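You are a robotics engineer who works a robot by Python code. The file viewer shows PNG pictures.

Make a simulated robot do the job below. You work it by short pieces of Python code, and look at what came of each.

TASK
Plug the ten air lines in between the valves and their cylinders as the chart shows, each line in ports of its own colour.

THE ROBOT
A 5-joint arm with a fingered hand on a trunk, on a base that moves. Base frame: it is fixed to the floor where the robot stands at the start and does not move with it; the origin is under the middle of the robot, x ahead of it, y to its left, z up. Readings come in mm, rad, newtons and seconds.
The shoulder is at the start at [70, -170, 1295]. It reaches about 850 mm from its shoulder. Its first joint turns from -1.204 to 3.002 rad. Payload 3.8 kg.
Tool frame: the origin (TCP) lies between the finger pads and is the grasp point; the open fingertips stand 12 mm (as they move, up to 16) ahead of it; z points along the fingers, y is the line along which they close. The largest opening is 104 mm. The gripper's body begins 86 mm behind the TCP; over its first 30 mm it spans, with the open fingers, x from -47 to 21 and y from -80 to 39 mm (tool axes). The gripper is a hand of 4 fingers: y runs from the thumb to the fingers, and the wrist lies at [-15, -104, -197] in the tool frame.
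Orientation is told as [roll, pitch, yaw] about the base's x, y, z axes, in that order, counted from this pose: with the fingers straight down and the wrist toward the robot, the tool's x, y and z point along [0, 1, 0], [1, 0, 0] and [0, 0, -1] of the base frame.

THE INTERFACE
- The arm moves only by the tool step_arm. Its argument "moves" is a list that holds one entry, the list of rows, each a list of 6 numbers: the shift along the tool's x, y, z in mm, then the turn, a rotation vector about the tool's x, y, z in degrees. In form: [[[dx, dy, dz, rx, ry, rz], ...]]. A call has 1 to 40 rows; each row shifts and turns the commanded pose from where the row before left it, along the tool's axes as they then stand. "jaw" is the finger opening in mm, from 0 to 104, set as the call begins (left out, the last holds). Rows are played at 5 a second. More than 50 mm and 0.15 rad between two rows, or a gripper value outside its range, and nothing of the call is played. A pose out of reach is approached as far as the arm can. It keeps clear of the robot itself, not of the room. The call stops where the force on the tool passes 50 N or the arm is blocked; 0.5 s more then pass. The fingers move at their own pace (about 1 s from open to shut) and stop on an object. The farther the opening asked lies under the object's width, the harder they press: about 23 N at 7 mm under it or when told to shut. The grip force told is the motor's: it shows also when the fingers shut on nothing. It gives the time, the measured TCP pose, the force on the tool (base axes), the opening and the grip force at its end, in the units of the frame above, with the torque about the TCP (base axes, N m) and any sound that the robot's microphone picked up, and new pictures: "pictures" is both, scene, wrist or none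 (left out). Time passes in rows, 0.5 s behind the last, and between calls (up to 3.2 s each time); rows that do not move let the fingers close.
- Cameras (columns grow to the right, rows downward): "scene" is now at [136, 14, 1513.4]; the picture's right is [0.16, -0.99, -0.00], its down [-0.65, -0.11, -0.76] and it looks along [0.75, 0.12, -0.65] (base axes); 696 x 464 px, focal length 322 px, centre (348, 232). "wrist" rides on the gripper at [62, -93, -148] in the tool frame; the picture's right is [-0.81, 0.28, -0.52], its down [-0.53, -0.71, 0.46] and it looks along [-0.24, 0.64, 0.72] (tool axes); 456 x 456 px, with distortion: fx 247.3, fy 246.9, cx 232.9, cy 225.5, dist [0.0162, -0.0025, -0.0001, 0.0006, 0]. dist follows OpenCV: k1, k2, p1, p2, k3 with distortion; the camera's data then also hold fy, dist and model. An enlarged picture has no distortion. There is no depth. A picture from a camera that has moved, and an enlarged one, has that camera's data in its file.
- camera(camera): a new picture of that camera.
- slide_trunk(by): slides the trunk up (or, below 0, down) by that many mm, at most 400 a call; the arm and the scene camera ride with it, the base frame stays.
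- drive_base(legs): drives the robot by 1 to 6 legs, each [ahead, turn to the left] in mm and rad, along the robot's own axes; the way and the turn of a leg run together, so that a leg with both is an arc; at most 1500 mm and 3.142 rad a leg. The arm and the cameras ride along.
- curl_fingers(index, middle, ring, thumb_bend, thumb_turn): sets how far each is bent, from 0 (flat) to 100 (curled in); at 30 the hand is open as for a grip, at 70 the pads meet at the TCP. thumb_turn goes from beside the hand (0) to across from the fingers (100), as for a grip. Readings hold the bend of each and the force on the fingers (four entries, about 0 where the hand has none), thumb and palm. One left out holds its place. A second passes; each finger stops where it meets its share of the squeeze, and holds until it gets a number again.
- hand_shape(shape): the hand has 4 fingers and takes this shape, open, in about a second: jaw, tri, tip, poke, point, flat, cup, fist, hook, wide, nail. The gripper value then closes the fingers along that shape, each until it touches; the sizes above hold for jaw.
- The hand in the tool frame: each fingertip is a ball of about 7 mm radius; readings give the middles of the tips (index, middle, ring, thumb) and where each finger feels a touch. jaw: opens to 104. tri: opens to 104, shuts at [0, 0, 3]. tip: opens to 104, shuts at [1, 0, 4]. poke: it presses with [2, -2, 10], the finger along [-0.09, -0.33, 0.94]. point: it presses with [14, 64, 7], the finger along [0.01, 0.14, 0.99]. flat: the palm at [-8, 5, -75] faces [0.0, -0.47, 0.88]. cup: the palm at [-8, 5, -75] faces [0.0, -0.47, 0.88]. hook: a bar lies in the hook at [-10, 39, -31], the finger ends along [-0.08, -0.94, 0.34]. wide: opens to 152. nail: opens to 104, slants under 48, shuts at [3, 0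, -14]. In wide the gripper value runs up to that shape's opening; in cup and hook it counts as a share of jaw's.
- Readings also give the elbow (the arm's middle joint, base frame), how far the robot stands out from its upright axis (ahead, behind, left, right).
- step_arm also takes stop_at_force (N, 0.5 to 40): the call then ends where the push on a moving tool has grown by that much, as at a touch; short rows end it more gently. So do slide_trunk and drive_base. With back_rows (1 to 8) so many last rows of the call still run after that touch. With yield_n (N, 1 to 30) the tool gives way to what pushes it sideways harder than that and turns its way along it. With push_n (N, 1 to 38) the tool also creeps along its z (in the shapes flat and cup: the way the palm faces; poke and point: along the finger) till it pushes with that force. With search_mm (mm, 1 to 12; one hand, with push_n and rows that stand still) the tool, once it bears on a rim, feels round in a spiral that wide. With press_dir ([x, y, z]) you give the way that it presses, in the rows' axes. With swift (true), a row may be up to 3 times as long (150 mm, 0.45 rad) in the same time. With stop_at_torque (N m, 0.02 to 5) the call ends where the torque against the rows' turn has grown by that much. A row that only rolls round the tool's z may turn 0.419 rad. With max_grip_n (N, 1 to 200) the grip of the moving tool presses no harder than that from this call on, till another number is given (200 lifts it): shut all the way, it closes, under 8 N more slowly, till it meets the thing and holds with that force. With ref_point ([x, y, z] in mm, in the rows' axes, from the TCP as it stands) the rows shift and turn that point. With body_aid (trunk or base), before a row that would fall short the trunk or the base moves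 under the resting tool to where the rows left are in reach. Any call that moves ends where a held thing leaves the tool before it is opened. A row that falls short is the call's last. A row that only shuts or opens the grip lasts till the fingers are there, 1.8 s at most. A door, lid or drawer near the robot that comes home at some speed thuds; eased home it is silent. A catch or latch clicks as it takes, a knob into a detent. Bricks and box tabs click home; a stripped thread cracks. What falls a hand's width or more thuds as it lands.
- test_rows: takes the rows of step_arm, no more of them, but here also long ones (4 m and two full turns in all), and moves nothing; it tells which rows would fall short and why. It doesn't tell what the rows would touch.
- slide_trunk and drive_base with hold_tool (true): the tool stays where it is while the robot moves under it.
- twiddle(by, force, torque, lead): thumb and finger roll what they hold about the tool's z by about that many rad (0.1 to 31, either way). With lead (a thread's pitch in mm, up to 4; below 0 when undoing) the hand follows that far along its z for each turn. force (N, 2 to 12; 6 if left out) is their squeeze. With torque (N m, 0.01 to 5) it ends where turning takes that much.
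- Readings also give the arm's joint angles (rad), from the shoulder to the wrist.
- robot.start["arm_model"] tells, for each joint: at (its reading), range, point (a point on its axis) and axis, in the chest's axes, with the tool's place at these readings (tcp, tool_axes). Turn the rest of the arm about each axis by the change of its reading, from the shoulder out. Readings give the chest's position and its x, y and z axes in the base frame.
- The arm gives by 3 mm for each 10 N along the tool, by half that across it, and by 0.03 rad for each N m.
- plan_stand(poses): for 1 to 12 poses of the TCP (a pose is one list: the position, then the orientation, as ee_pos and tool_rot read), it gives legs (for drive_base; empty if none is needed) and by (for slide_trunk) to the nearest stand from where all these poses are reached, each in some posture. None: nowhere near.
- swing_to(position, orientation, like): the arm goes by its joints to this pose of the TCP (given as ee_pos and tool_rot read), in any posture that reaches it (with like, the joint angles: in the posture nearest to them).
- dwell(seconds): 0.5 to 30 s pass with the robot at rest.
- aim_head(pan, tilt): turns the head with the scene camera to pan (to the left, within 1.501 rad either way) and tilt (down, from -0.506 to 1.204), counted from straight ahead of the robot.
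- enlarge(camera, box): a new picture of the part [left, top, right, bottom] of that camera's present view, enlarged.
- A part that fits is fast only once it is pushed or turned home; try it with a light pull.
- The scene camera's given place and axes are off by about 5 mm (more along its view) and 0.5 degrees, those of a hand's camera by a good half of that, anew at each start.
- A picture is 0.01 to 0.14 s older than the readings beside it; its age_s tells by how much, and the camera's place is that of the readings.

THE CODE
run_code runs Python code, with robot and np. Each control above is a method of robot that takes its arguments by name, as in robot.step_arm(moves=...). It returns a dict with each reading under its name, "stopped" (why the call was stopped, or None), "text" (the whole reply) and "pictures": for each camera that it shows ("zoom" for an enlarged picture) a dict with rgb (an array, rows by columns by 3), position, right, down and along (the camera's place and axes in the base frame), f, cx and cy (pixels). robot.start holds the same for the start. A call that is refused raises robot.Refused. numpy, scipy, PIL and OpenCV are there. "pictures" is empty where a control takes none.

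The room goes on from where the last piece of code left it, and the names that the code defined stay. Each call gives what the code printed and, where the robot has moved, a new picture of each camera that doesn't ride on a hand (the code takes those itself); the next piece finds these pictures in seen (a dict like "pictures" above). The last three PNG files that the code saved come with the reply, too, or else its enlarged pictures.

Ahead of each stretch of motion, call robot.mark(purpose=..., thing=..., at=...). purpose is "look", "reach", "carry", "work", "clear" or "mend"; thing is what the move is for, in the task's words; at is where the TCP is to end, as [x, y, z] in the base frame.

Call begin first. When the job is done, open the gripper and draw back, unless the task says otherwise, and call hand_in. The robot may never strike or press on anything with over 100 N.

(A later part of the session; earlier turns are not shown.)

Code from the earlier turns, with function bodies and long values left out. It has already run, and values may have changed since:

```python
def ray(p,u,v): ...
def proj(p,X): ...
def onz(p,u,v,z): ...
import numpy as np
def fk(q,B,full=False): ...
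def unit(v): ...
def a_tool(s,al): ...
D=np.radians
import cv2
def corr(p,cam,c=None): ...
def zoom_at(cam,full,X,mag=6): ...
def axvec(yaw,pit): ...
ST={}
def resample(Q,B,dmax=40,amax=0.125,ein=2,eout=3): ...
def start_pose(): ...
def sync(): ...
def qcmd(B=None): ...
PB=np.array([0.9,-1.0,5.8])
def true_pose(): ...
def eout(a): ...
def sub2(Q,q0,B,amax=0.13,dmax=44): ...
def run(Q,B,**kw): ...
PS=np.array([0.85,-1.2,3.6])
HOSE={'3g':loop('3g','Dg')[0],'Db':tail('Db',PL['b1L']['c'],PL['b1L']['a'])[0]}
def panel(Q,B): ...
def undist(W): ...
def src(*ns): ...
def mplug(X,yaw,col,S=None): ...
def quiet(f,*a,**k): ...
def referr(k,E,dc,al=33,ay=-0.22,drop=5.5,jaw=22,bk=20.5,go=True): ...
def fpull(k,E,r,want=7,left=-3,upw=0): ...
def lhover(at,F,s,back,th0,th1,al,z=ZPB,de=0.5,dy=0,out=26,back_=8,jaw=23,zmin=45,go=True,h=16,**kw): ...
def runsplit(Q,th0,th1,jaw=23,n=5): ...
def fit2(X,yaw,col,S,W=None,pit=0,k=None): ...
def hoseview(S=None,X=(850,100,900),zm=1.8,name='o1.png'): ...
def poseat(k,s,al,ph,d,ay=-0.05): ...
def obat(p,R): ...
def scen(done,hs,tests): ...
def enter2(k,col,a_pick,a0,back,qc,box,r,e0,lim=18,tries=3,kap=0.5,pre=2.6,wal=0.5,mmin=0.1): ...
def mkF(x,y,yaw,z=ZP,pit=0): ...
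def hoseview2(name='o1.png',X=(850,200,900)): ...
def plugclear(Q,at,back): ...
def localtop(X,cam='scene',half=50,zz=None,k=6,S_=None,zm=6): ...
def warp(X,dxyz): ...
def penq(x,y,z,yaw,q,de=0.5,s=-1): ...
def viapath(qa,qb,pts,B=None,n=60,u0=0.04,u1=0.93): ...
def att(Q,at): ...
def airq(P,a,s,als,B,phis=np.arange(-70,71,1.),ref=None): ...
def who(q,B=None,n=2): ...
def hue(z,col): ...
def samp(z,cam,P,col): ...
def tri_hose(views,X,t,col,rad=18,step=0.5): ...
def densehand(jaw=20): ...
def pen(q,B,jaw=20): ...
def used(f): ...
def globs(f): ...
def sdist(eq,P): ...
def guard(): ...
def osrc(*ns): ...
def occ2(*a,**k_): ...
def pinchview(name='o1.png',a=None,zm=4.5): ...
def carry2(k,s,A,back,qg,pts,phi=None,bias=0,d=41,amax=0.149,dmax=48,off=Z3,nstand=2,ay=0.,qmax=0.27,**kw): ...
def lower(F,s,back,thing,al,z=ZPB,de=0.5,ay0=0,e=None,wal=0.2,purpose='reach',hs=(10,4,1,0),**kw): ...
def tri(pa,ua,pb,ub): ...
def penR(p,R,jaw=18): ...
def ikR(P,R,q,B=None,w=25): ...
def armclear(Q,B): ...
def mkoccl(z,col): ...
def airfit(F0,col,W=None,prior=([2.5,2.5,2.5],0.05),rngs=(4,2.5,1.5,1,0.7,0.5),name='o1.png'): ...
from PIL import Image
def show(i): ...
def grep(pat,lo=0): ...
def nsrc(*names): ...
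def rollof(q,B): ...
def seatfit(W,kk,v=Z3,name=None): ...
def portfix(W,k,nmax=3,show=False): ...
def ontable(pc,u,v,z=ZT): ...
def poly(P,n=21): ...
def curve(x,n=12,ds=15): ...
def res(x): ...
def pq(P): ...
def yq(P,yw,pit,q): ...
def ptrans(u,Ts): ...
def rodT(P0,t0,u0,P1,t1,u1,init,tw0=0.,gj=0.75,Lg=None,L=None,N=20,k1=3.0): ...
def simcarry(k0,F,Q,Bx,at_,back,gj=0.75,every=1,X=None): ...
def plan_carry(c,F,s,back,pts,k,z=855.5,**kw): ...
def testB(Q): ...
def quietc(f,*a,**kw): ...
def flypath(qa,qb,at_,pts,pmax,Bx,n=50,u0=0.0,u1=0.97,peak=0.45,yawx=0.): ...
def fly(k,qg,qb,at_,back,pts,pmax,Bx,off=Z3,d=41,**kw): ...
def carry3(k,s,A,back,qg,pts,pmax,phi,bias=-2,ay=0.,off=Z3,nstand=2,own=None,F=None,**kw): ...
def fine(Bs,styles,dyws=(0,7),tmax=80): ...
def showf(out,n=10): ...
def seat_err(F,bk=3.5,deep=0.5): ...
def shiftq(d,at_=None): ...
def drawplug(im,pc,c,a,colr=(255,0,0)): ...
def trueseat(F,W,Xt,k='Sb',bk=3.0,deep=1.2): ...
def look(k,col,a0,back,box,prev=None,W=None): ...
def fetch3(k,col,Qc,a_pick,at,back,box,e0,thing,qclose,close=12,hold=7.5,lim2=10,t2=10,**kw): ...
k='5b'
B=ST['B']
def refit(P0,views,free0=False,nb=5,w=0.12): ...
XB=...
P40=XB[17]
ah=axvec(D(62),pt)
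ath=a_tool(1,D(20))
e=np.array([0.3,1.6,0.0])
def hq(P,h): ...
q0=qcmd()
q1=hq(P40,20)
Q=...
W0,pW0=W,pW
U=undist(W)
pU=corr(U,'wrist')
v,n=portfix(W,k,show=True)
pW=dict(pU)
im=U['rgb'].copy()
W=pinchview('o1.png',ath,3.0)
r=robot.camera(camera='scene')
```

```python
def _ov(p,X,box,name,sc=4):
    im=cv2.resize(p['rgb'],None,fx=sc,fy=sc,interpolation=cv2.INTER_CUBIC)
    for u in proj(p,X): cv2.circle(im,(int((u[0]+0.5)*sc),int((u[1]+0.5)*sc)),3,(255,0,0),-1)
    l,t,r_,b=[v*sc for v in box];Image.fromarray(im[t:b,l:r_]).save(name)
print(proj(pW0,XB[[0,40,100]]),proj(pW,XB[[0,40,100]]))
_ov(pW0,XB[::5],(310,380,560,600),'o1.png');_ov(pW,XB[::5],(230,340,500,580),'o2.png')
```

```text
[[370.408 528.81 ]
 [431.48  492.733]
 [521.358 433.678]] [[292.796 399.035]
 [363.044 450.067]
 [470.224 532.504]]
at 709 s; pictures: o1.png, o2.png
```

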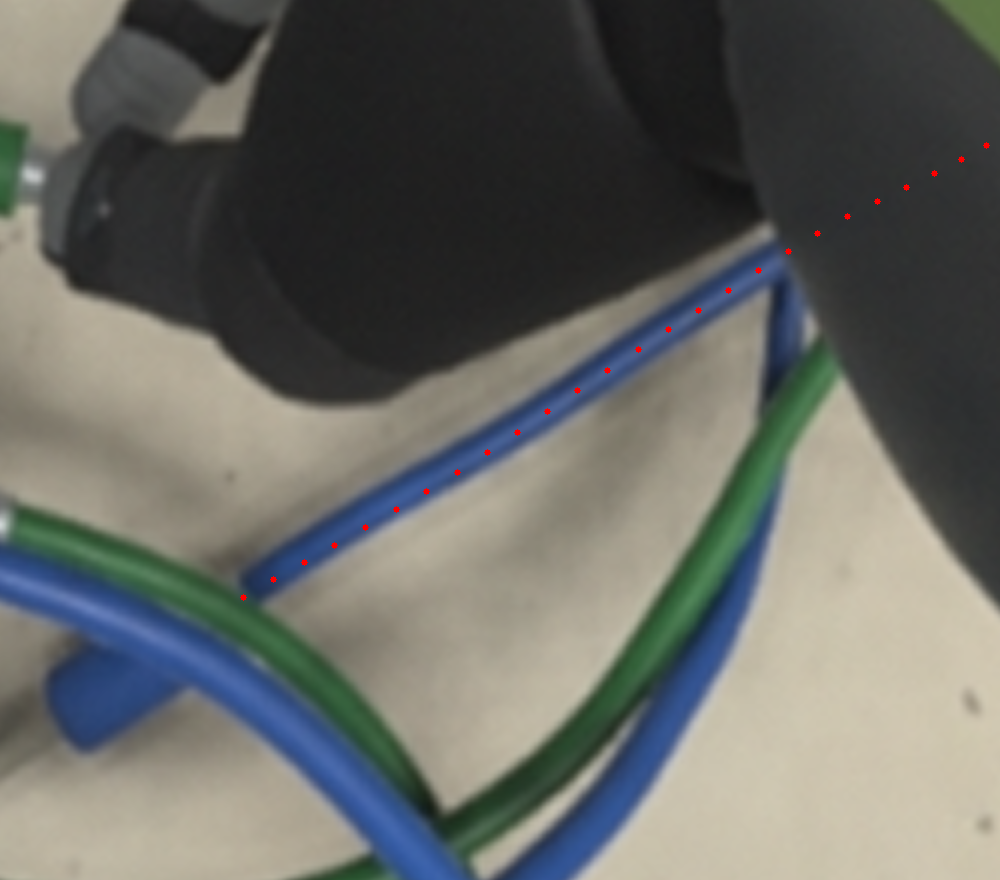

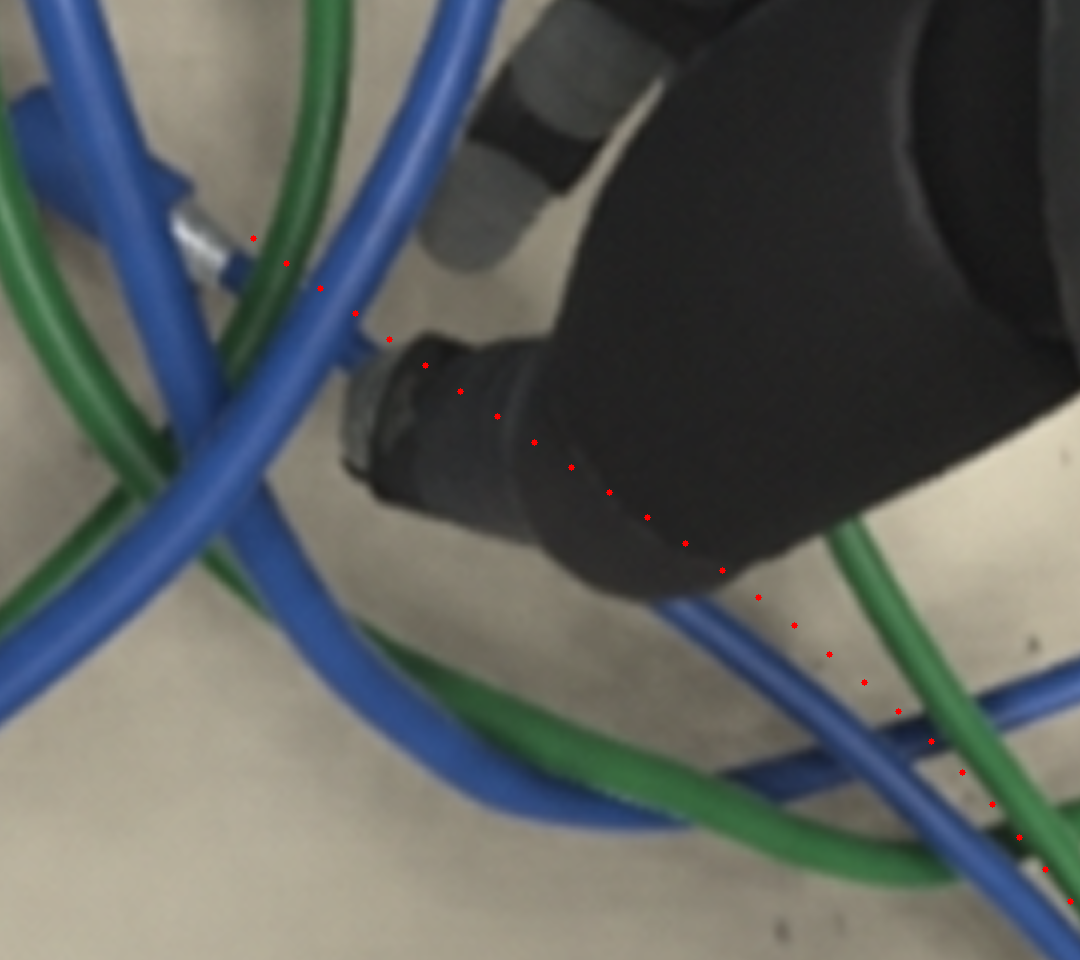

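```python
from scipy.interpolate import interp1d
_a=np.array([(250,583),(300,552),(400,497),(500,438),(600,372),(700,305),(770,258)])/4+[310,380]-0.5
_b=np.array([(180,228),(225,265),(350,345),(680,608),(800,700),(900,790),(1000,880),(1060,940)])/4+[230,340]-0.5
_f=np.poly1d(np.polyfit(_a[:,0],_a[:,1],2))
_P=[]
for ub in _b:
    best=min((tri(pW0,(u,_f(u)),pW,ub)[1],u) for u in np.arange(340,580,0.25));X_,d_=tri(pW0,(best[1],_f(best[1])),pW,ub);_P.append(X_);print(np.round(ub),round(best[1],1),np.round(X_,1),round(d_,2))
_P=np.array(_P)
print('PS now',ST['p']+ST['R']@PS)
for kk in ('3g','3b','4g','4b','5g'):
    H_=np.array(HOSE[kk]) if not isinstance(HOSE[kk],dict) else None
    if H_ is not None:
        d=np.linalg.norm(H_[:,None,:3]-XB[None,:,:],axis=2);i,j=np.unravel_index(d.argmin(),d.shape);print(kk,np.round(H_[i],1),j,np.round(XB[j],1),round(d.min(),1))
```

```text
[274. 396.] 359.2 [889.   71.1 859.7] 0.02
[286. 406.] 370.0 [883.1  65.6 861.7] 0.05
[317. 426.] 396.2 [869.4  51.9 870.9] 0.06
[400. 492.] 469.5 [830.6  12.4 879.2] 0.07
[430. 514.] 494.2 [817.2  -2.2 881.5] 0.09
[454. 537.] 516.5 [803.8 -16.5 879.9] 0.02
[480. 560.] 538.2 [790.  -31.7 877.8] 0.06
[494. 574.] 552.0 [780.2 -42.4 874.7] 0.02
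PS now [867.752  52.346 902.267]
3g [793.8 -28.1 889.7] 118 [791.8 -26.3 895.2] 6.1
3b [812.2 -17.9 887.2] 100 [807.4 -13.5 897. ] 11.8
4g [878.   67.7 904.7] 9 [876.5  58.9 878.6] 27.5
4b [859.   81.3 941.8] 21 [867.2  49.8 882.3] 67.8
5g [775.  -48.5 898.4] 139 [775. -42. 890.] 10.6
at 709 s; pictures: none, as the robot has not moved
```

```python
c0=lambda u:np.array(u)/4+[310,380]-0.5
c1=lambda u:np.array(u)/4+[230,340]-0.5
print('front',tri(pW0,c0((68,712)),pW,c1((25,128))))
def _tr(A0,B1,deg=3,rng=None):
    A0=np.array([c0(u) for u in A0]);t=np.r_[0,np.cumsum(np.linalg.norm(np.diff(A0,axis=0),axis=1))]
    fx,fy=[np.poly1d(np.polyfit(t,A0[:,i],min(deg,len(t)-1))) for i in (0,1)]
    for ub in B1:
        ub=c1(ub);best=min((tri(pW0,(fx(u),fy(u)),pW,ub)[1],u) for u in np.arange(-10,t[-1]+10,0.25));X_,d_=tri(pW0,(fx(best[1]),fy(best[1])),pW,ub);print('  ',np.round(X_,1),round(d_,2),round(best[1]/t[-1],2))
print('3g');_tr([(350,875),(450,840),(560,760),(650,640),(720,530),(780,430),(830,350)],[(220,560),(400,660),(500,715),(600,760),(700,795),(800,845),(900,865)])
print('3b');_tr([(540,872),(620,800),(700,670),(750,560),(778,420),(790,290)],[(300,580),(380,690),(480,770),(600,810),(780,785),(900,745)])
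print('4g');_tr([(20,525),(120,555),(230,605),(330,685),(400,770),(430,820)],[(330,40),(320,160),(280,260),(235,350)])
```

```text
front (array([905.3  ,  91.624, 856.378]), np.float64(1.0960997743206822))
3g
   [843.8  78.8 896.7] 0.06 0.23
   [831.2  60.1 897.9] 0.03 0.46
   [823.5  47.1 893.6] 0.02 0.6
   [816.3  33.  889.4] 0.0 0.74
   [810.   19.1 887.5] 0.02 0.87
   [801.3   3.3 883.3] 0.04 1.02
   [802.5   1.3 898.1] 5.43 1.05
3b
   [840.6  77.5 919. ] 0.0 0.06
   [829.3  66.7 908.5] 0.05 0.24
   [818.9  51.8 896.9] 0.04 0.44
   [810.6  31.9 885.5] 0.01 0.66
   [807.4   1.1 878.2] 0.0 0.96
   [812.6  -7.  893.1] 2.74 1.06
4g
   [901.3  62.4 902.7] 0.03 0.23
   [886.6  64.8 901.4] 0.02 0.44
   [876.3  68.6 894.6] 0.0 0.58
   [867.   73.2 888.9] 0.01 0.71
at 709 s; pictures: none, as the robot has not moved
```

```python
nsrc('show','grep','nsrc')
import linecache
_k=[k_ for k_ in linecache.cache.keys() if not k_.endswith('.py')]
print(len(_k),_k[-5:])
```

```text
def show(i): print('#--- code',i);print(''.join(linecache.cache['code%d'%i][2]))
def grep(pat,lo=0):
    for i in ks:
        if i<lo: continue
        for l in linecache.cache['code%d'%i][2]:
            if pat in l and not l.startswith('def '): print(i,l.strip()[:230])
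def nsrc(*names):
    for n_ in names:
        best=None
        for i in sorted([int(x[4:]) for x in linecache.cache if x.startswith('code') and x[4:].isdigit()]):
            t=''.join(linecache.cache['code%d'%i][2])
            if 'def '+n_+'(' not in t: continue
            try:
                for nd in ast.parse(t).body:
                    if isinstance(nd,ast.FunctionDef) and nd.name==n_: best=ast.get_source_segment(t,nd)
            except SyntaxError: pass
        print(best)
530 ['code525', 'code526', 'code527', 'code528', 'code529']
at 709 s; pictures: none, as the robot has not moved
```

```python
nsrc('pen','who','clear','panel','runq','runsplit','viapath','testB','shiftq','airq')
```

```text
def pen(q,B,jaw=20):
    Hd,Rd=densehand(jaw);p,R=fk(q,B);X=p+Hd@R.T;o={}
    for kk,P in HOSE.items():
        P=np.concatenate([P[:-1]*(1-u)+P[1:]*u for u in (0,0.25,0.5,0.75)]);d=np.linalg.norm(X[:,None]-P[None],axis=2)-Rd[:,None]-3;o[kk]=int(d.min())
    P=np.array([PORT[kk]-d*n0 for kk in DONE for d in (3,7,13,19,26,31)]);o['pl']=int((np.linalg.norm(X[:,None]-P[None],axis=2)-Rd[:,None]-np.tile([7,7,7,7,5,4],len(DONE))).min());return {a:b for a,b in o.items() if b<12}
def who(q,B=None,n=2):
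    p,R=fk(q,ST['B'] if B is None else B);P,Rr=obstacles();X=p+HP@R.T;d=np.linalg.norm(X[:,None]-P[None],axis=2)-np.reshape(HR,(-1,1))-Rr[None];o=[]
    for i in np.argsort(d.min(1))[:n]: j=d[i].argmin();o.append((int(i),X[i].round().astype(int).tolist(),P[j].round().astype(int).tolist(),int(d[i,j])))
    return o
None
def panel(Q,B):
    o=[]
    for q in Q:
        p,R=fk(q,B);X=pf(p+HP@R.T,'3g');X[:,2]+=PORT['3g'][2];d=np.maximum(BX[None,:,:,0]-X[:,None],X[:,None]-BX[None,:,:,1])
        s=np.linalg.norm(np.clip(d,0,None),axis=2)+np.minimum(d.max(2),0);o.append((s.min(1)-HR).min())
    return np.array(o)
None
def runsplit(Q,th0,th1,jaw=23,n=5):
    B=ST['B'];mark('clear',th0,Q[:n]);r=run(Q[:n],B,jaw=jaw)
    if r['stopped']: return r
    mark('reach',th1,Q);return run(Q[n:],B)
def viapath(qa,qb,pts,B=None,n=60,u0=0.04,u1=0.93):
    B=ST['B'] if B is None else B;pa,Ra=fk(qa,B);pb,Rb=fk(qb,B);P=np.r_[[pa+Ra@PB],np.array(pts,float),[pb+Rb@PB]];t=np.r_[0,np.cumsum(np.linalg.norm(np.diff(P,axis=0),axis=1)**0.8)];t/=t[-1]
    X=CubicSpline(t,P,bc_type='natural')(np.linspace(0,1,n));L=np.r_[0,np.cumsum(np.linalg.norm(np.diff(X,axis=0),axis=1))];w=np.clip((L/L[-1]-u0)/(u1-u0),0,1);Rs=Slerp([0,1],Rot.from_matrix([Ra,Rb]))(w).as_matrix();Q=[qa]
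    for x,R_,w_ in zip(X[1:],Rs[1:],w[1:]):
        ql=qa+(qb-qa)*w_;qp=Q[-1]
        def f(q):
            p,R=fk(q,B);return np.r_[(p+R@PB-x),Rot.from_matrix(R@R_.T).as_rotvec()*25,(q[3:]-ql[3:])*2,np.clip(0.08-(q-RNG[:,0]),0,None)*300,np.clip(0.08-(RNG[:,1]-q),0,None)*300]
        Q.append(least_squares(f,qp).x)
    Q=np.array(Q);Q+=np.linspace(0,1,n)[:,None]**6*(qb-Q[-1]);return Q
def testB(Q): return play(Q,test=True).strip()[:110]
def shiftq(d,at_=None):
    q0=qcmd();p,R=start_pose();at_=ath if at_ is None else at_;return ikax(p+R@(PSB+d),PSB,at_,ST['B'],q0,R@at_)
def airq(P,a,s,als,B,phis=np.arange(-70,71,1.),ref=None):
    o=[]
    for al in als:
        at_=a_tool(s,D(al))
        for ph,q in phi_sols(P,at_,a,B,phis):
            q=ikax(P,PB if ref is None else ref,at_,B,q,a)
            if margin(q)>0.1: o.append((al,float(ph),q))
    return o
at 709 s; pictures: none, as the robot has not moved
```

```python
for kk in ('3g','3b','4g'): print(kk,np.round(HOSE[kk][:16]).astype(int).tolist())
XB=poly([(883.1,65.6,862),(869.4,51.7,868),(850,32,874.5),(830.6,12.4,879),(817,-2,881),(804,-16.5,880.5),(790,-31.7,878),(780,-42.4,875)],150)
B=ST['B'];res_=[]
for s_ in (40,48,57,66):
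    P=XB[s_-23];a_=unit(XB[s_-26]-XB[s_-20]);pt=np.arcsin(a_[2])
    for yw in (46,54,62,70):
        for al in (10,20,30,42):
            for al_,ph,q in airq(P,axvec(D(yw),pt),1,(al,),B,phis=np.arange(-50,51,3.),ref=PS-1.5*eout(a_tool(1,D(al)))):
                pn=pen(q,B,12);res_.append((min(list(pn.values())+[12]),s_,yw,al,ph,pn,q))
res_.sort(key=lambda x:-x[0])
for x in res_[:10]: print(x[:6],x[6].round(2),panel([x[6]],B).round())
print(qcmd().round(2))
```

```text
3g [[917, 108, 907], [896, 105, 907], [876, 98, 907], [858, 88, 907], [843, 74, 906], [831, 56, 903], [819, 36, 899], [809, 15, 896], [800, -7, 892], [794, -28, 890], [792, -49, 887], [795, -69, 885], [803, -88, 884], [814, -106, 884], [826, -121, 886], [840, -134, 890]]
3b [[917, 108, 954], [896, 105, 951], [875, 98, 944], [856, 89, 933], [840, 77, 922], [826, 63, 911], [817, 46, 902], [812, 27, 894], [811, 5, 890], [812, -18, 887], [814, -42, 888], [816, -64, 891], [817, -86, 898], [821, -105, 907], [828, -122, 919], [840, -136, 931]]
4g [[920, 62, 907], [898, 63, 907], [878, 68, 905], [860, 77, 902], [845, 90, 899], [833, 107, 895], [823, 127, 891], [815, 147, 887], [808, 168, 884], [802, 188, 882], [799, 209, 880], [798, 231, 880], [800, 253, 881], [804, 275, 883], [810, 297, 886], [818, 316, 890]]
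(-6, 48, 62, 30, 7.0, {'3g': -6, '3b': -2, '5g': -6}) [ 0.27  0.45  0.9  -0.77  1.32] [48.]
(-7, 48, 54, 30, 13.0, {'3g': -5, '3b': -1, '5g': -7}) [ 0.31  0.44  0.86 -0.86  1.44] [51.]
(-7, 57, 62, 20, 10.0, {'3g': -4, '3b': 0, '5g': -7}) [ 0.34  0.44  0.85 -0.92  1.21] [50.]
(-7, 57, 62, 30, 7.0, {'3g': -7, '3b': -2, '5g': -6}) [ 0.2   0.46  0.98 -0.75  1.36] [55.]
(-7, 66, 70, 20, 4.0, {'3g': -7, '3b': -2, '5g': -6}) [ 0.22  0.47  0.99 -0.82  1.14] [57.]
(-8, 40, 54, 30, 13.0, {'3g': -4, '4g': 4, '3b': -2, '4b': 10, '5g': -8, 'pl': 11}) [ 0.38  0.43  0.76 -0.86  1.41] [44.]
(-8, 40, 54, 42, 10.0, {'3g': -7, '4g': 11, '3b': -3, '5g': -8}) [ 0.24  0.45  0.89 -0.67  1.58] [50.]
(-8, 40, 62, 30, 10.0, {'3g': -5, '4g': 8, '3b': -2, '5g': -8}) [ 0.33  0.44  0.82 -0.77  1.29] [41.]
(-8, 40, 62, 42, 7.0, {'3g': -8, '3b': -4, '5g': -3}) [ 0.21  0.46  0.89 -0.55  1.44] [46.]
(-8, 48, 54, 20, 16.0, {'3g': -2, '4g': 7, '3b': 0, '4b': 7, '5g': -8, 'pl': 11}) [ 0.49  0.43  0.64 -0.96  1.29] [42.]
[ 0.38  0.45  0.92 -1.06  1.18]
at 709 s; pictures: none, as the robot has not moved
```

```python
HOSE['3g']=np.array(HOSE['3g'],float);HOSE['3b']=np.array(HOSE['3b'],float);HOSE['4g']=np.array(HOSE['4g'],float)
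HOSE['3g'][3:12,2]-=[3,6,6,8,10,12,12,10,6];HOSE['3b'][4:12,2]-=[3,4,6,9,12,12,10,6];HOSE['4g'][1:8,2]-=[4,8,12,12,10,6,3]
print(np.round(HOSE['5g'][:12]).astype(int).tolist())
for s_ in (42,46,50,54):
    P=XB[s_-23];q=hq(P,0);print(s_,P.round(),q.round(2),pen(q,B,13),who(q,B,3))
nsrc('run','sub2','resample','ikax')
```

```text
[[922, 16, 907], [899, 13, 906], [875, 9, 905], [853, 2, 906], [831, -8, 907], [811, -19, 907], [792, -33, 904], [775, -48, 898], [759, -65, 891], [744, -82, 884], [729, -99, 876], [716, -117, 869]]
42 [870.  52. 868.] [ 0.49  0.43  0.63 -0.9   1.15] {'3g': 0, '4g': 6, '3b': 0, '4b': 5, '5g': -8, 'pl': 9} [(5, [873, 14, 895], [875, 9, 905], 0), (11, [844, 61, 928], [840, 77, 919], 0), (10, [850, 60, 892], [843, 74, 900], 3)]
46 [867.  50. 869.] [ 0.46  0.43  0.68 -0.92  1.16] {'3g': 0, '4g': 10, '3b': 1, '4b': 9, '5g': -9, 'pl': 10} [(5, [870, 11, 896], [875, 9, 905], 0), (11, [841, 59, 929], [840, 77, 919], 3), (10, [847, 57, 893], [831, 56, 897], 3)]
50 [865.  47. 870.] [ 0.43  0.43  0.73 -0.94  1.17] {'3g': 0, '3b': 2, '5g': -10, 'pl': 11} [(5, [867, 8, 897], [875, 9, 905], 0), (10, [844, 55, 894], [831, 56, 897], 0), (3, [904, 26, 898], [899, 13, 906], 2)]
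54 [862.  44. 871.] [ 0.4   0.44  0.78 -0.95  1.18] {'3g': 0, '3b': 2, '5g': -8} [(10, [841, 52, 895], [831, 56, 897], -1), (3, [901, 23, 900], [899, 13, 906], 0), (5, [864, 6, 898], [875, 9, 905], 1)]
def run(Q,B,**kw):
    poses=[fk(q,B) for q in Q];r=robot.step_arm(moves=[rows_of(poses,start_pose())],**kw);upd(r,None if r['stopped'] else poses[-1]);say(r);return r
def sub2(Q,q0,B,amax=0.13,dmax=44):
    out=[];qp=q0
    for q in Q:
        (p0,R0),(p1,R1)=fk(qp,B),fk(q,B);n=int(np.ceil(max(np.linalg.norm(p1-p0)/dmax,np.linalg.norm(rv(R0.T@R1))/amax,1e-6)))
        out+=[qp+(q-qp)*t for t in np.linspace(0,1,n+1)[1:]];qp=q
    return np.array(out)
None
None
at 709 s; pictures: none, as the robot has not moved
```

```python
res_=[]
for s_ in (44,52,60):
    P=XB[s_-23];pt=np.arcsin(unit(XB[s_-26]-XB[s_-20])[2])
    for yw in (30,46,62,76,90):
        for al in (10,22,35,50):
            for al_,ph,q in airq(P,axvec(D(yw),pt),1,(al,),B,phis=np.arange(-60,61,4.),ref=PS):
                pn=pen(q,B,13);res_.append((sum(min(v,1) -1 for v in pn.values()),s_,yw,al,ph,pn,q))
res_.sort(key=lambda x:-x[0])
for x in res_[:10]: print(x[:6],x[6].round(2),panel([x[6]],B).round())
```

```text
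(-9, 60, 62, 10, 16.0, {'3g': 0, '3b': 4, '4b': 11, '5g': -7}) [ 0.54  0.43  0.59 -1.01  1.06] [40.]
(-11, 60, 76, 10, 12.0, {'3g': -1, '3b': 2, '4b': 4, '5g': -8}) [ 0.4   0.44  0.79 -0.94  0.88] [43.]
(-12, 44, 46, 22, 20.0, {'3g': 1, '4g': 2, '3b': 1, '4b': 2, '5g': -11, 'pl': 10}) [ 0.55  0.42  0.55 -0.97  1.42] [43.]
(-12, 52, 30, 22, 20.0, {'3g': 1, '4g': 6, '3b': 3, '4b': 6, '5g': -11}) [ 0.53  0.42  0.59 -1.08  1.71] [49.]
(-12, 52, 46, 22, 16.0, {'3g': 0, '4g': 10, '3b': 1, '4b': 11, '5g': -10}) [ 0.44  0.43  0.72 -1.01  1.46] [51.]
(-12, 60, 30, 35, 20.0, {'3g': -1, '3b': 1, '5g': -9}) [ 0.26  0.44  0.95 -1.    1.96] [78.]
(-12, 60, 62, 22, 8.0, {'3g': -3, '3b': 0, '5g': -6}) [ 0.28  0.45  0.93 -0.9   1.26] [54.]
(-13, 44, 62, 22, 12.0, {'3g': -1, '4g': 7, '3b': 0, '4b': 8, '5g': -9, 'pl': 11}) [ 0.43  0.43  0.72 -0.89  1.19] [38.]
(-13, 52, 62, 35, 8.0, {'3g': -4, '3b': -1, '5g': -5}) [ 0.19  0.47  0.97 -0.67  1.4 ] [53.]
(-13, 60, 30, 22, 20.0, {'3g': 0, '3b': 3, '5g': -11}) [ 0.44  0.43  0.73 -1.12  1.74] [61.]
at 709 s; pictures: none, as the robot has not moved
```

```python
W=true_pose();pU=corr(undist(W),'wrist');v=np.array(pU['position'])-pW['position'];pc_,Rc_=start_pose()
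e=(ST['p']+ST['R']@PS-v)-(pc_+Rc_@PS);print(v.round(1),e.round(1))
P56=XB[33];q0=qcmd();Q=sub2([hq(P56,18),hq(P56,9),hq(P56,3),hq(P56,-1)],q0,B,amax=0.1,dmax=20)
print(len(Q),[pen(q,B,13) for q in Q],testB(Q))
robot.mark(purpose='mend',thing='fallen blue plug of line V5–C: grip its hose',at=fk(Q[-1],B)[0].round().tolist());r=run(Q,B,stop_at_force=6)
W=pinchview('o1.png',ath,3.5);print((ST['p']+ST['R']@PS-v).round(1),P56.round(1))
```

```text
[-0.2  0.2  0.8] [-0.4  2.5  0.5]
4 [{'3g': 5, '3b': 8, '5g': -2}, {'3g': 2, '3b': 6, '5g': -10}, {'3g': 0, '3b': 4, '5g': -8}, {'3g': 0, '3b': 3, '5g': -7}] every row is in reach
  t 711.2 F [2.2 0.4 4.2] w 11.4 g 0.0 stop None heard None
[862.4  40.8 870.4] [860.4  42.6 871.3]
at 711 s; pictures: scene, o1.png
```

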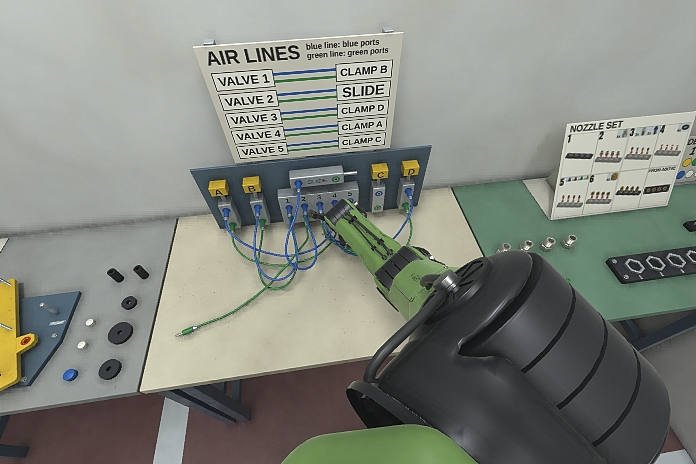

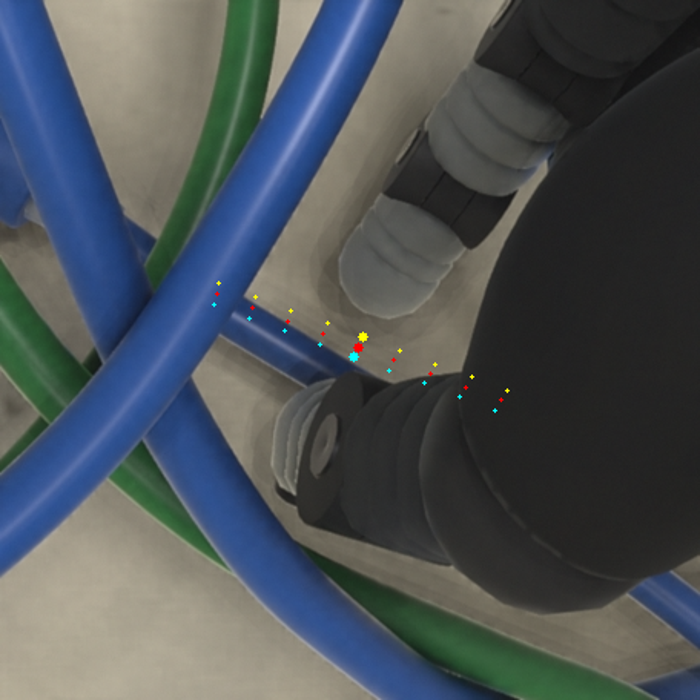

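```python
z=zoom_at('wrist',W,ST['p']+ST['R']@PB,3.5);pc=corr(z,'wrist');pc=dict(pc);pc['position']=np.array(pc['position'])-v;sc=z['rgb'].shape[0]/700
for u in ((140,243),(245,318),(300,353),(335,373),(665,590),(698,612)):
    o_,d_=ray(pc,u[0]*sc,u[1]*sc);ts=np.arange(100,300,0.2);X_=o_+ts[:,None]*d_;dd=np.linalg.norm(X_[:,None,:2]-XB[None,:,:2],axis=2);i,j=np.unravel_index(dd.argmin(),dd.shape);print(u,X_[i].round(1),j+23,XB[j,2].round(1),dd.min().round(1))
r=ST['r'];T=np.array(r['fingertips']);print((ST['p']-v+T@ST['R'].T).round(1));print(r['text'][:900])
```

```text
(140, 243) [881.5  64.  850.3] 25 862.6 0.3
(245, 318) [869.1  51.2 855.2] 44 868.3 0.5
(300, 353) [863.1  45.3 859.6] 52 870.4 0.1
(335, 373) [859.6  41.8 862.7] 57 871.5 0.1
(665, 590) [827.    9.  882.3] 103 879.6 0.3
(698, 612) [823.9   5.3 883.1] 108 880.2 0.1
[[874.1  33.9 867.5]
 [860.   26.8 920.4]
 [850.3  13.6 927.4]
 [851.1  47.  873.3]]
clock: 711.2
ee_pos: [861.7, 36.9, 874.7]
tool_rot: [0.072, 0.164, -0.535]
contact_force: [2.2, 0.4, 4.2]
torque: [-0.1, -0.11, 0.0]
gripper_width: 11.4
grasp_force: 0.0
shape: tip
bend: [65.0, 93.0, 95.0, 66.0, 100.0]
finger forces: [0.1, 0.0, 0.0, 0.0, 0.1, 0.0]
fingertips: [[0.8, 12.7, 4.2], [-8.8, -4.3, -47.4], [-24.6, -7.0, -55.2], [0.5, -14.4, 2.8]]
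joint angles: [0.386, 0.445, 0.0, 0.796, 0.0, -0.953, 1.178]
elbow: [544.3, -45.3, 1197.6]
joints allow a turn about the tool's z of: [0.0, 0.0]
trunk travel left (down, up): [-926.0, 14.0]
robot x, y, heading: [176.2, 49.6, 0.732]
stands out: [546.0, 272.0, 309.0, 531.0]
chest position: [173.7, 47.9, 1473.0]
chest axes: [[0.7416, 0.6709, 0.0003], [-0.6709, 0.7416, 0.0], [-0.0002, -0.0002, 1.0]]
head pan, tilt: [-0.819, 0.92]
at 713 s; pictures: 1983_zoom.png
```

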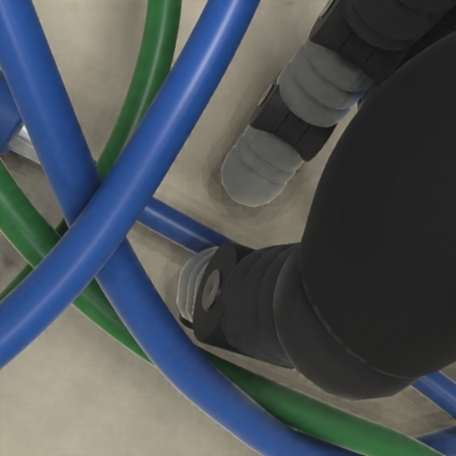

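```python
for ub in ((20,140),(38,152),(150,210),(185,227),(215,243),(425,380),(450,397)):
    best=min((tri(pW0,(u,_f(u)),pc,ub)[1],u) for u in np.arange(340,580,0.25));X_,d_=tri(pW0,(best[1],_f(best[1])),pc,ub);print(ub,round(best[1],1),np.round(X_,1),round(d_,2))
W2=true_pose();U=undist(W2);pW2=dict(corr(U,'wrist'));pW2['position']=np.array(pW2['position'])-v;pW2['rgb']=U['rgb']
_ov(pW2,np.r_[XB[::5],[[905.3,91.6,856.4],[898,82,858]]],(200,320,500,580),'o2.png')
```

```text
(20, 140) 355.2 [890.3  76.1 834.6] 0.07
(38, 152) 361.5 [886.6  72.6 837. ] 0.09
(150, 210) 394.5 [868.6  53.6 855.6] 0.02
(185, 227) 404.2 [863.7  48.1 860.9] 0.04
(215, 243) 412.8 [859.4  43.5 864.8] 0.06
(425, 380) 474.8 [827.9   9.4 880.3] 0.01
(450, 397) 482.0 [824.2   5.3 881.6] 0.01
at 713 s; pictures: o2.png
```

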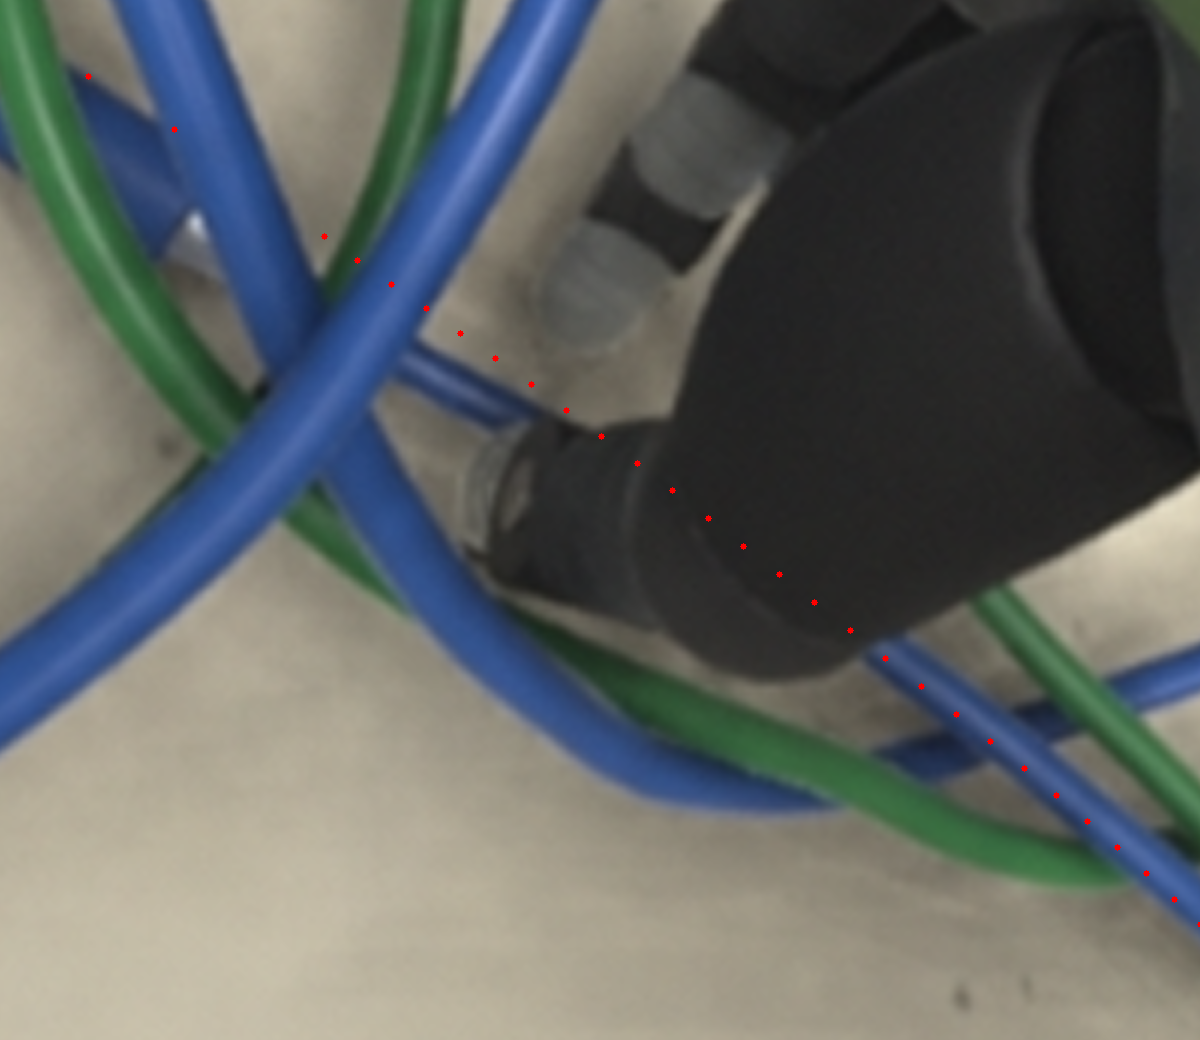

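```python
c2=lambda u:np.array(u)/4+[200,320]-0.5
print('rear',onz(pW2,*c2((178,226)),859).round(1),'body',onz(pW2,*c2((60,140)),857.5).round(1))
r=ST['r'];T=ST['p']-v+np.array(r['fingertips'])@ST['R'].T;print(T[[0,3]].round(1),(ST['p']-v+ST['R']@PS).round(1))
for z0 in (858,862,866,870):
    A_=onz(pW2,*c2((415,362)),z0-2.5);B_=onz(pW2,*c2((505,415)),z0);d_=unit(B_-A_)
    dist=lambda X:np.linalg.norm((X-B_)-((X-B_)@d_)*d_)
    print(z0,A_.round(1),B_.round(1),np.degrees(np.arctan2(d_[1],d_[0])).round(),'thumb',dist(T[3]).round(1),'index',dist(T[0]).round(1),'camdist',np.linalg.norm(B_-pW2['position']).round(1))
z=robot.enlarge(camera='wrist',box=[180,240,270,330])['pictures']['zoom'];Image.fromarray(z['rgb']).resize((900,900),Image.LANCZOS).save('o1.png');print(z['f'],z['rgb'].shape)
```

```text
rear [885.6  82.2 859. ] body [896.7  95.  857.5]
[[873.3  34.3 867.2]
 [850.4  47.5 873. ]] [861.7  41.2 870.1]
858 [868.6  53.4 855.5] [861.   43.3 858. ] -127.0 thumb 17.9 index 17.8 camdist 189.1
862 [867.9  54.8 859.5] [860.4  44.9 862. ] -127.0 thumb 13.8 index 17.5 camdist 184.8
866 [867.2  56.2 863.5] [859.8  46.5 866. ] -127.0 thumb 10.0 index 18.2 camdist 180.4
870 [866.4  57.5 867.5] [859.3  48.1 870. ] -127.0 thumb 6.9 index 19.9 camdist 176.1
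1254.3 (456, 456, 3)
at 713 s; pictures: o1.png
```

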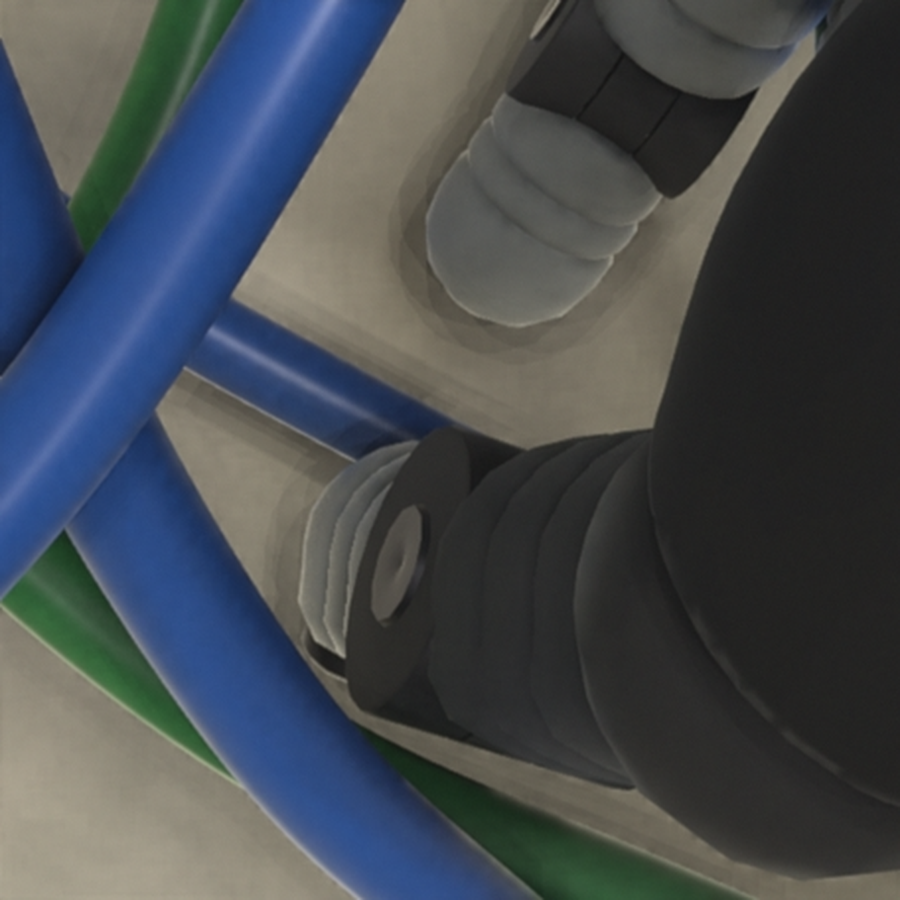

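```python
XB=poly([(879.5,74,861.5),(867.2,56.2,864),(859.8,46.5,866),(845,28.5,872.5),(827.9,9.4,879.5),(817,-2,881),(804,-16.5,880.5),(790,-31.7,878),(780,-42.4,875)],155)
Hd,Rd=densehand(13)
def cont(q,kk='5g',jaw=13,off=np.zeros(3)):
    Hd,Rd=densehand(jaw);p,R=fk(q,B);X=p+off+Hd@R.T;P=np.array(HOSE[kk],float);P=np.concatenate([np.linspace(P[i],P[i+1],4,endpoint=False) for i in range(9)])
    return (np.linalg.norm(X[:,None]-P[None],axis=2)-Rd[:,None]-3).min(0)
print('now',cont(qcmd(),off=e).round().astype(int).tolist())
res_=[]
for i_ in (36,44,52,60):
    P=XB[i_];pt=np.arcsin(unit(XB[i_-3]-XB[i_+3])[2])
    for yw in (40,50,62,72):
        for al in (10,20,32):
            for al_,ph,q in airq(P,axvec(D(yw),pt),1,(al,),B,phis=np.arange(-60,61,4.),ref=PS-1.5*eout(a_tool(1,D(al)))):
                c_=cont(q);L_=np.arange(len(c_))*5.8+15;f_=(np.clip(-c_,0,None)/(L_/30)**2.5).max();res_.append((round(f_,2),i_,yw,al,ph,pen(q,B,13),c_[:14].round().astype(int).tolist()))
res_.sort(key=lambda x:x[0])
for x in res_[:12]: print(x)
```

```text
now [10, 5, 0, -3, -4, -2, -4, -4, -2, -6, -8, -5, -3, 2, 6, 11, 15, 20, 25, 30, 36, 42, 47, 53, 59, 65, 71, 77, 83, 89, 95, 101, 107, 113, 118, 124]
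(np.float64(0.32), 60, 40, 32, 16.0, {'3g': -6, '3b': 0, '5g': -5}, [49, 43, 38, 32, 27, 22, 17, 12, 8, 5, 3, 0, -4, -5])
(np.float64(0.36), 36, 72, 32, 0.0, {'3g': -10, '3b': -6, '5g': -4}, [21, 16, 12, 7, 4, 2, 2, -1, -2, -1, -3, -3, 0, -3])
(np.float64(0.47), 60, 50, 32, 12.0, {'3g': -7, '3b': -2, '5g': -6}, [41, 36, 30, 24, 19, 14, 9, 4, 1, -2, -2, -4, -6, -6])
(np.float64(0.52), 60, 40, 20, 16.0, {'3g': -4, '3b': 1, '5g': -6}, [39, 34, 28, 23, 18, 13, 8, 4, 2, 0, -3, -5, -7, -5])
(np.float64(0.66), 44, 72, 32, 0.0, {'3g': -9, '3b': -5, '5g': -5}, [24, 18, 13, 8, 3, 0, -1, -1, -4, -3, -1, -1, -1, -1])
(np.float64(0.66), 52, 40, 32, 16.0, {'3g': -5, '3b': -1, '5g': -8}, [42, 37, 31, 25, 20, 15, 10, 5, 1, -1, -3, -7, -8, -5])
(np.float64(0.69), 52, 72, 20, 8.0, {'3g': -6, '3b': -2, '5g': -6}, [22, 17, 11, 6, 2, -1, -1, -1, -4, -4, -3, -5, -6, -7])
(np.float64(0.73), 52, 72, 10, 20.0, {'3g': -3, '3b': 2, '4b': 9, '5g': -8}, [13, 9, 5, 2, 0, 0, -2, -2, -2, -4, -6, -8, -8, -3])
(np.float64(0.78), 60, 50, 20, 16.0, {'3g': -5, '3b': 0, '5g': -8}, [32, 27, 21, 16, 11, 5, 0, -4, -5, -4, -7, -9, -6, -2])
(np.float64(0.83), 44, 72, 20, 8.0, {'3g': -7, '3b': -3, '5g': -7}, [20, 15, 10, 6, 4, 3, 2, 0, 0, -4, -8, -7, -3, -1])
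(np.float64(0.86), 36, 62, 20, 12.0, {'3g': -7, '3b': -3, '5g': -7}, [15, 10, 5, 1, -1, -1, -1, -2, 0, -4, -8, -7, -2, 3])
(np.float64(0.93), 44, 40, 32, 16.0, {'3g': -6, '3b': -2, '5g': -9}, [37, 31, 25, 20, 14, 9, 4, -1, -4, -5, -9, -10, -5, 0])
at 713 s; pictures: none, as the robot has not moved
```

```python
Pt=XB[46]+[0,0,-1.5];e=np.array([0.0,1.5,1.0]);q=hq(Pt,0);print(Pt.round(1),cont(q,off=e)[:14].round().astype(int).tolist(),pen(q,B,13))
q0=qcmd();qm=hq(Pt+[2,3,3],0);Q=sub2([qm,q],q0,B,amax=0.1,dmax=20)
robot.mark(purpose='mend',thing='fallen blue plug of line V5–C: grip its hose',at=fk(Q[-1],B)[0].round().tolist());r=run(Q,B,stop_at_force=6)
W=pinchview('o1.png',ath,4.5);print((ST['p']+ST['R']@PS-v).round(1),r['finger_forces'] if 'finger_forces' in r else [k_ for k_ in r])
```

```text
[852.2  37.1 867.5] [18, 12, 7, 2, -3, -6, -5, -6, -6, -3, -2, -5, -5, -2] {'3g': -5, '3b': -1, '5g': -7}
  t 714.1 F [3.3 0.4 2.8] w 11.5 g 0.0 stop None heard None
[853.9  37.9 866.3] ['stopped', 'text', 'clock', 'ee_pos', 'tool_rot', 'contact_force', 'torque', 'gripper_width', 'grasp_force', 'shape', 'bend', 'finger forces', 'fingertips', 'joint angles', 'elbow', "joints allow a turn about the tool's z of", 'trunk travel left (down, up)', 'robot x, y, heading', 'stands out', 'chest position', 'chest axes', 'head pan, tilt', 'pictures']
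at 714 s; pictures: scene, o1.png
```

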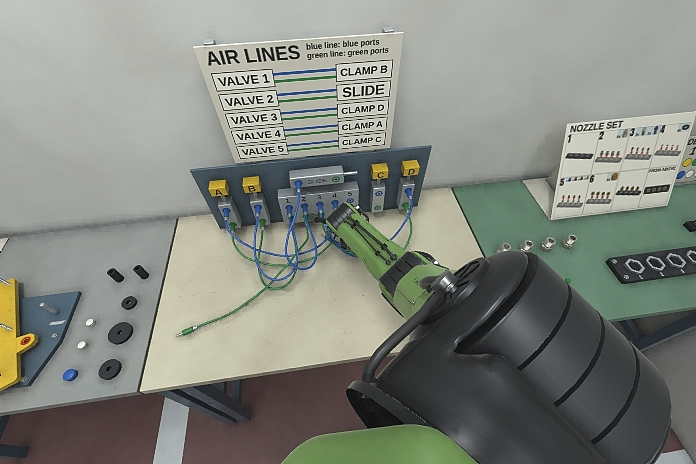

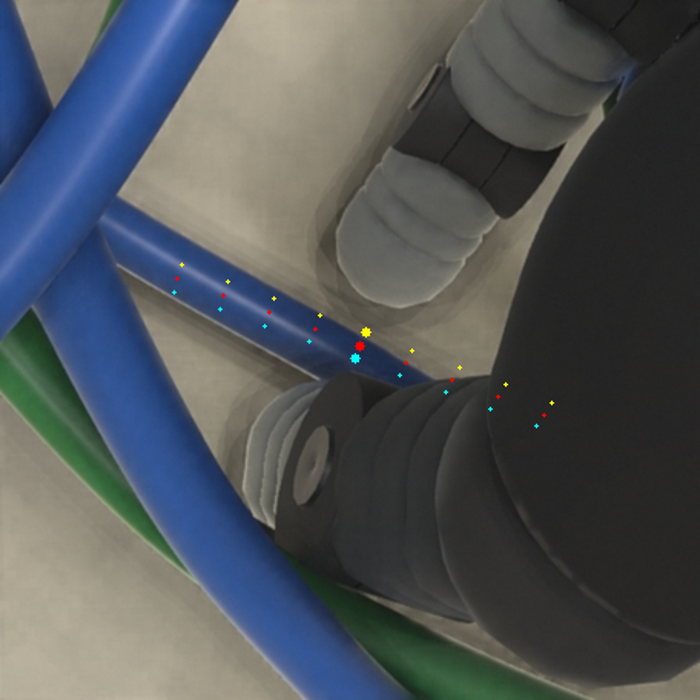

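```python
r=ST['r'];print(r['finger forces'])
z=zoom_at('wrist',W,ST['p']+ST['R']@PB,4.5);pc=dict(corr(z,'wrist'));pc['position']=np.array(pc['position'])-v;sc=456/700
T=ST['p']-v+np.array(r['fingertips'])@ST['R'].T;print(T[[0,3]].round(1))
def width_at(im,p0,d,half=40):
    from scipy.ndimage import map_coordinates
    d=unit(np.array(d,float));n=np.array([-d[1],d[0]]);t=np.arange(-half,half,0.1);o=[]
    for s_ in (-6,-3,0,3,6):
        P=np.array(p0)+s_*d+t[:,None]*n;c=np.stack([map_coordinates(im[:,:,i].astype(float),[P[:,1],P[:,0]],order=1) for i in range(3)],1);b=(c[:,2]-c[:,0])/(c.sum(1)+1);th_=(np.percentile(b,85)+np.percentile(b,10))/2;m=np.where(b>th_)[0];o.append((t[m[-1]]-t[m[0]],(t[m[-1]]+t[m[0]])/2))
    return np.mean(o,0),n
for u in ((170,258),(230,293),(280,322)):
    (w_,c_),n_=width_at(z['rgb'],np.array(u)*sc,(0.86,0.5),32);uc=np.array(u)*sc+c_*n_;print(u,round(w_,1),'D/depth',round(w_/pc['f'],4),[(z0,onz(pc,*uc,z0).round(1).tolist(),round(float((onz(pc,*uc,z0)-pc['position'])@pc['along'])*w_/pc['f'],2)) for z0 in (860,866,872)])
for u,X_ in (((800,700),(817.2,-2.2,881.5)),((740,655),(824,5,880.5))):
    (w_,c_),n_=width_at(pW['rgb'],c1(u),(0.78,0.62),11);print('ref',w_,w_/pW['f']*((np.array(X_)-pW['position'])@pW['along']))
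for z0 in (862,865,868,871):
    A_=onz(pc,*(np.array((170,258))*sc),z0-5);B_=onz(pc,*(np.array((330,353))*sc),z0);d_=unit(B_-A_)
    dist=lambda X:np.linalg.norm((X-B_)-((X-B_)@d_)*d_)
    print(z0,B_.round(1),'thumb',dist(T[3]).round(1),'index',dist(T[0]).round(1),'PS',dist((T[0]+T[3])/2).round(1))
```

```text
[0.0, 0.0, 0.0, 0.0, 0.0, 0.0]
[[865.6  30.9 863.5]
 [843.4  44.5 869.4]]
(170, 258) 35.5 D/depth 0.0319 [(860, [864.9, 55.4, 860.0], np.float64(5.63)), (866, [863.6, 57.3, 866.0], np.float64(5.43)), (872, [862.3, 59.3, 872.0], np.float64(5.23))]
(230, 293) 35.7 D/depth 0.0321 [(860, [861.0, 49.2, 860.0], np.float64(5.7)), (866, [859.8, 51.4, 866.0], np.float64(5.49)), (872, [858.6, 53.6, 872.0], np.float64(5.29))]
(280, 322) 35.3 D/depth 0.0318 [(860, [857.8, 44.0, 860.0], np.float64(5.68)), (866, [856.7, 46.3, 866.0], np.float64(5.48)), (872, [855.6, 48.7, 872.0], np.float64(5.27))]
ref 10.339999999999963 5.491922677951994
ref 10.67999999999996 5.676081226851958
862 [853.9  39.6 862. ] thumb 13.0 index 14.7 PS 4.4
865 [853.4  40.9 865. ] thumb 10.6 index 15.8 PS 3.0
868 [852.9  42.2 868. ] thumb 8.9 index 17.5 PS 4.5
871 [852.5  43.4 871. ] thumb 8.3 index 19.6 PS 7.4
at 715 s; pictures: 1990_zoom.png
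```

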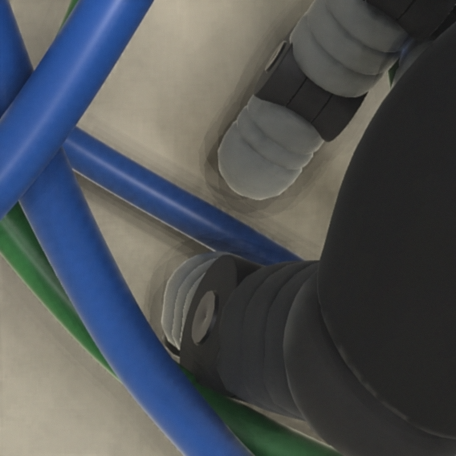

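```python
Pt2=Pt+[-1.0,1.5,-4.5];q=hq(Pt2,0)
robot.mark(purpose='mend',thing='fallen blue plug of line V5–C: grip its hose',at=fk(q,B)[0].round().tolist());r=run([q],B,stop_at_force=5)
if not r['stopped']: r=run([q,q,q],B,jaw=0,max_grip_n=16)
W=pinchview('o1.png',ath,4.5);print((ST['p']+ST['R']@PS-v).round(1),r['finger forces'],r['fingertips'])
```

```text
t 715.3 F [3.2 0.7 4.8] w 12.8 g 0.0 stop None heard None
  t 716.8 F [ 0.6 -0.4  1.4] w 0.3 g 15.8 stop None heard None
[852.   37.1 862.2] [0.0, 0.0, 0.1, 0.0, 0.0, 0.0] [[1.8, 5.9, 5.3], [-8.4, -2.9, -52.5], [-25.4, -7.3, -60.6], [0.2, -7.6, 3.9]]
at 717 s; pictures: scene, o1.png
```

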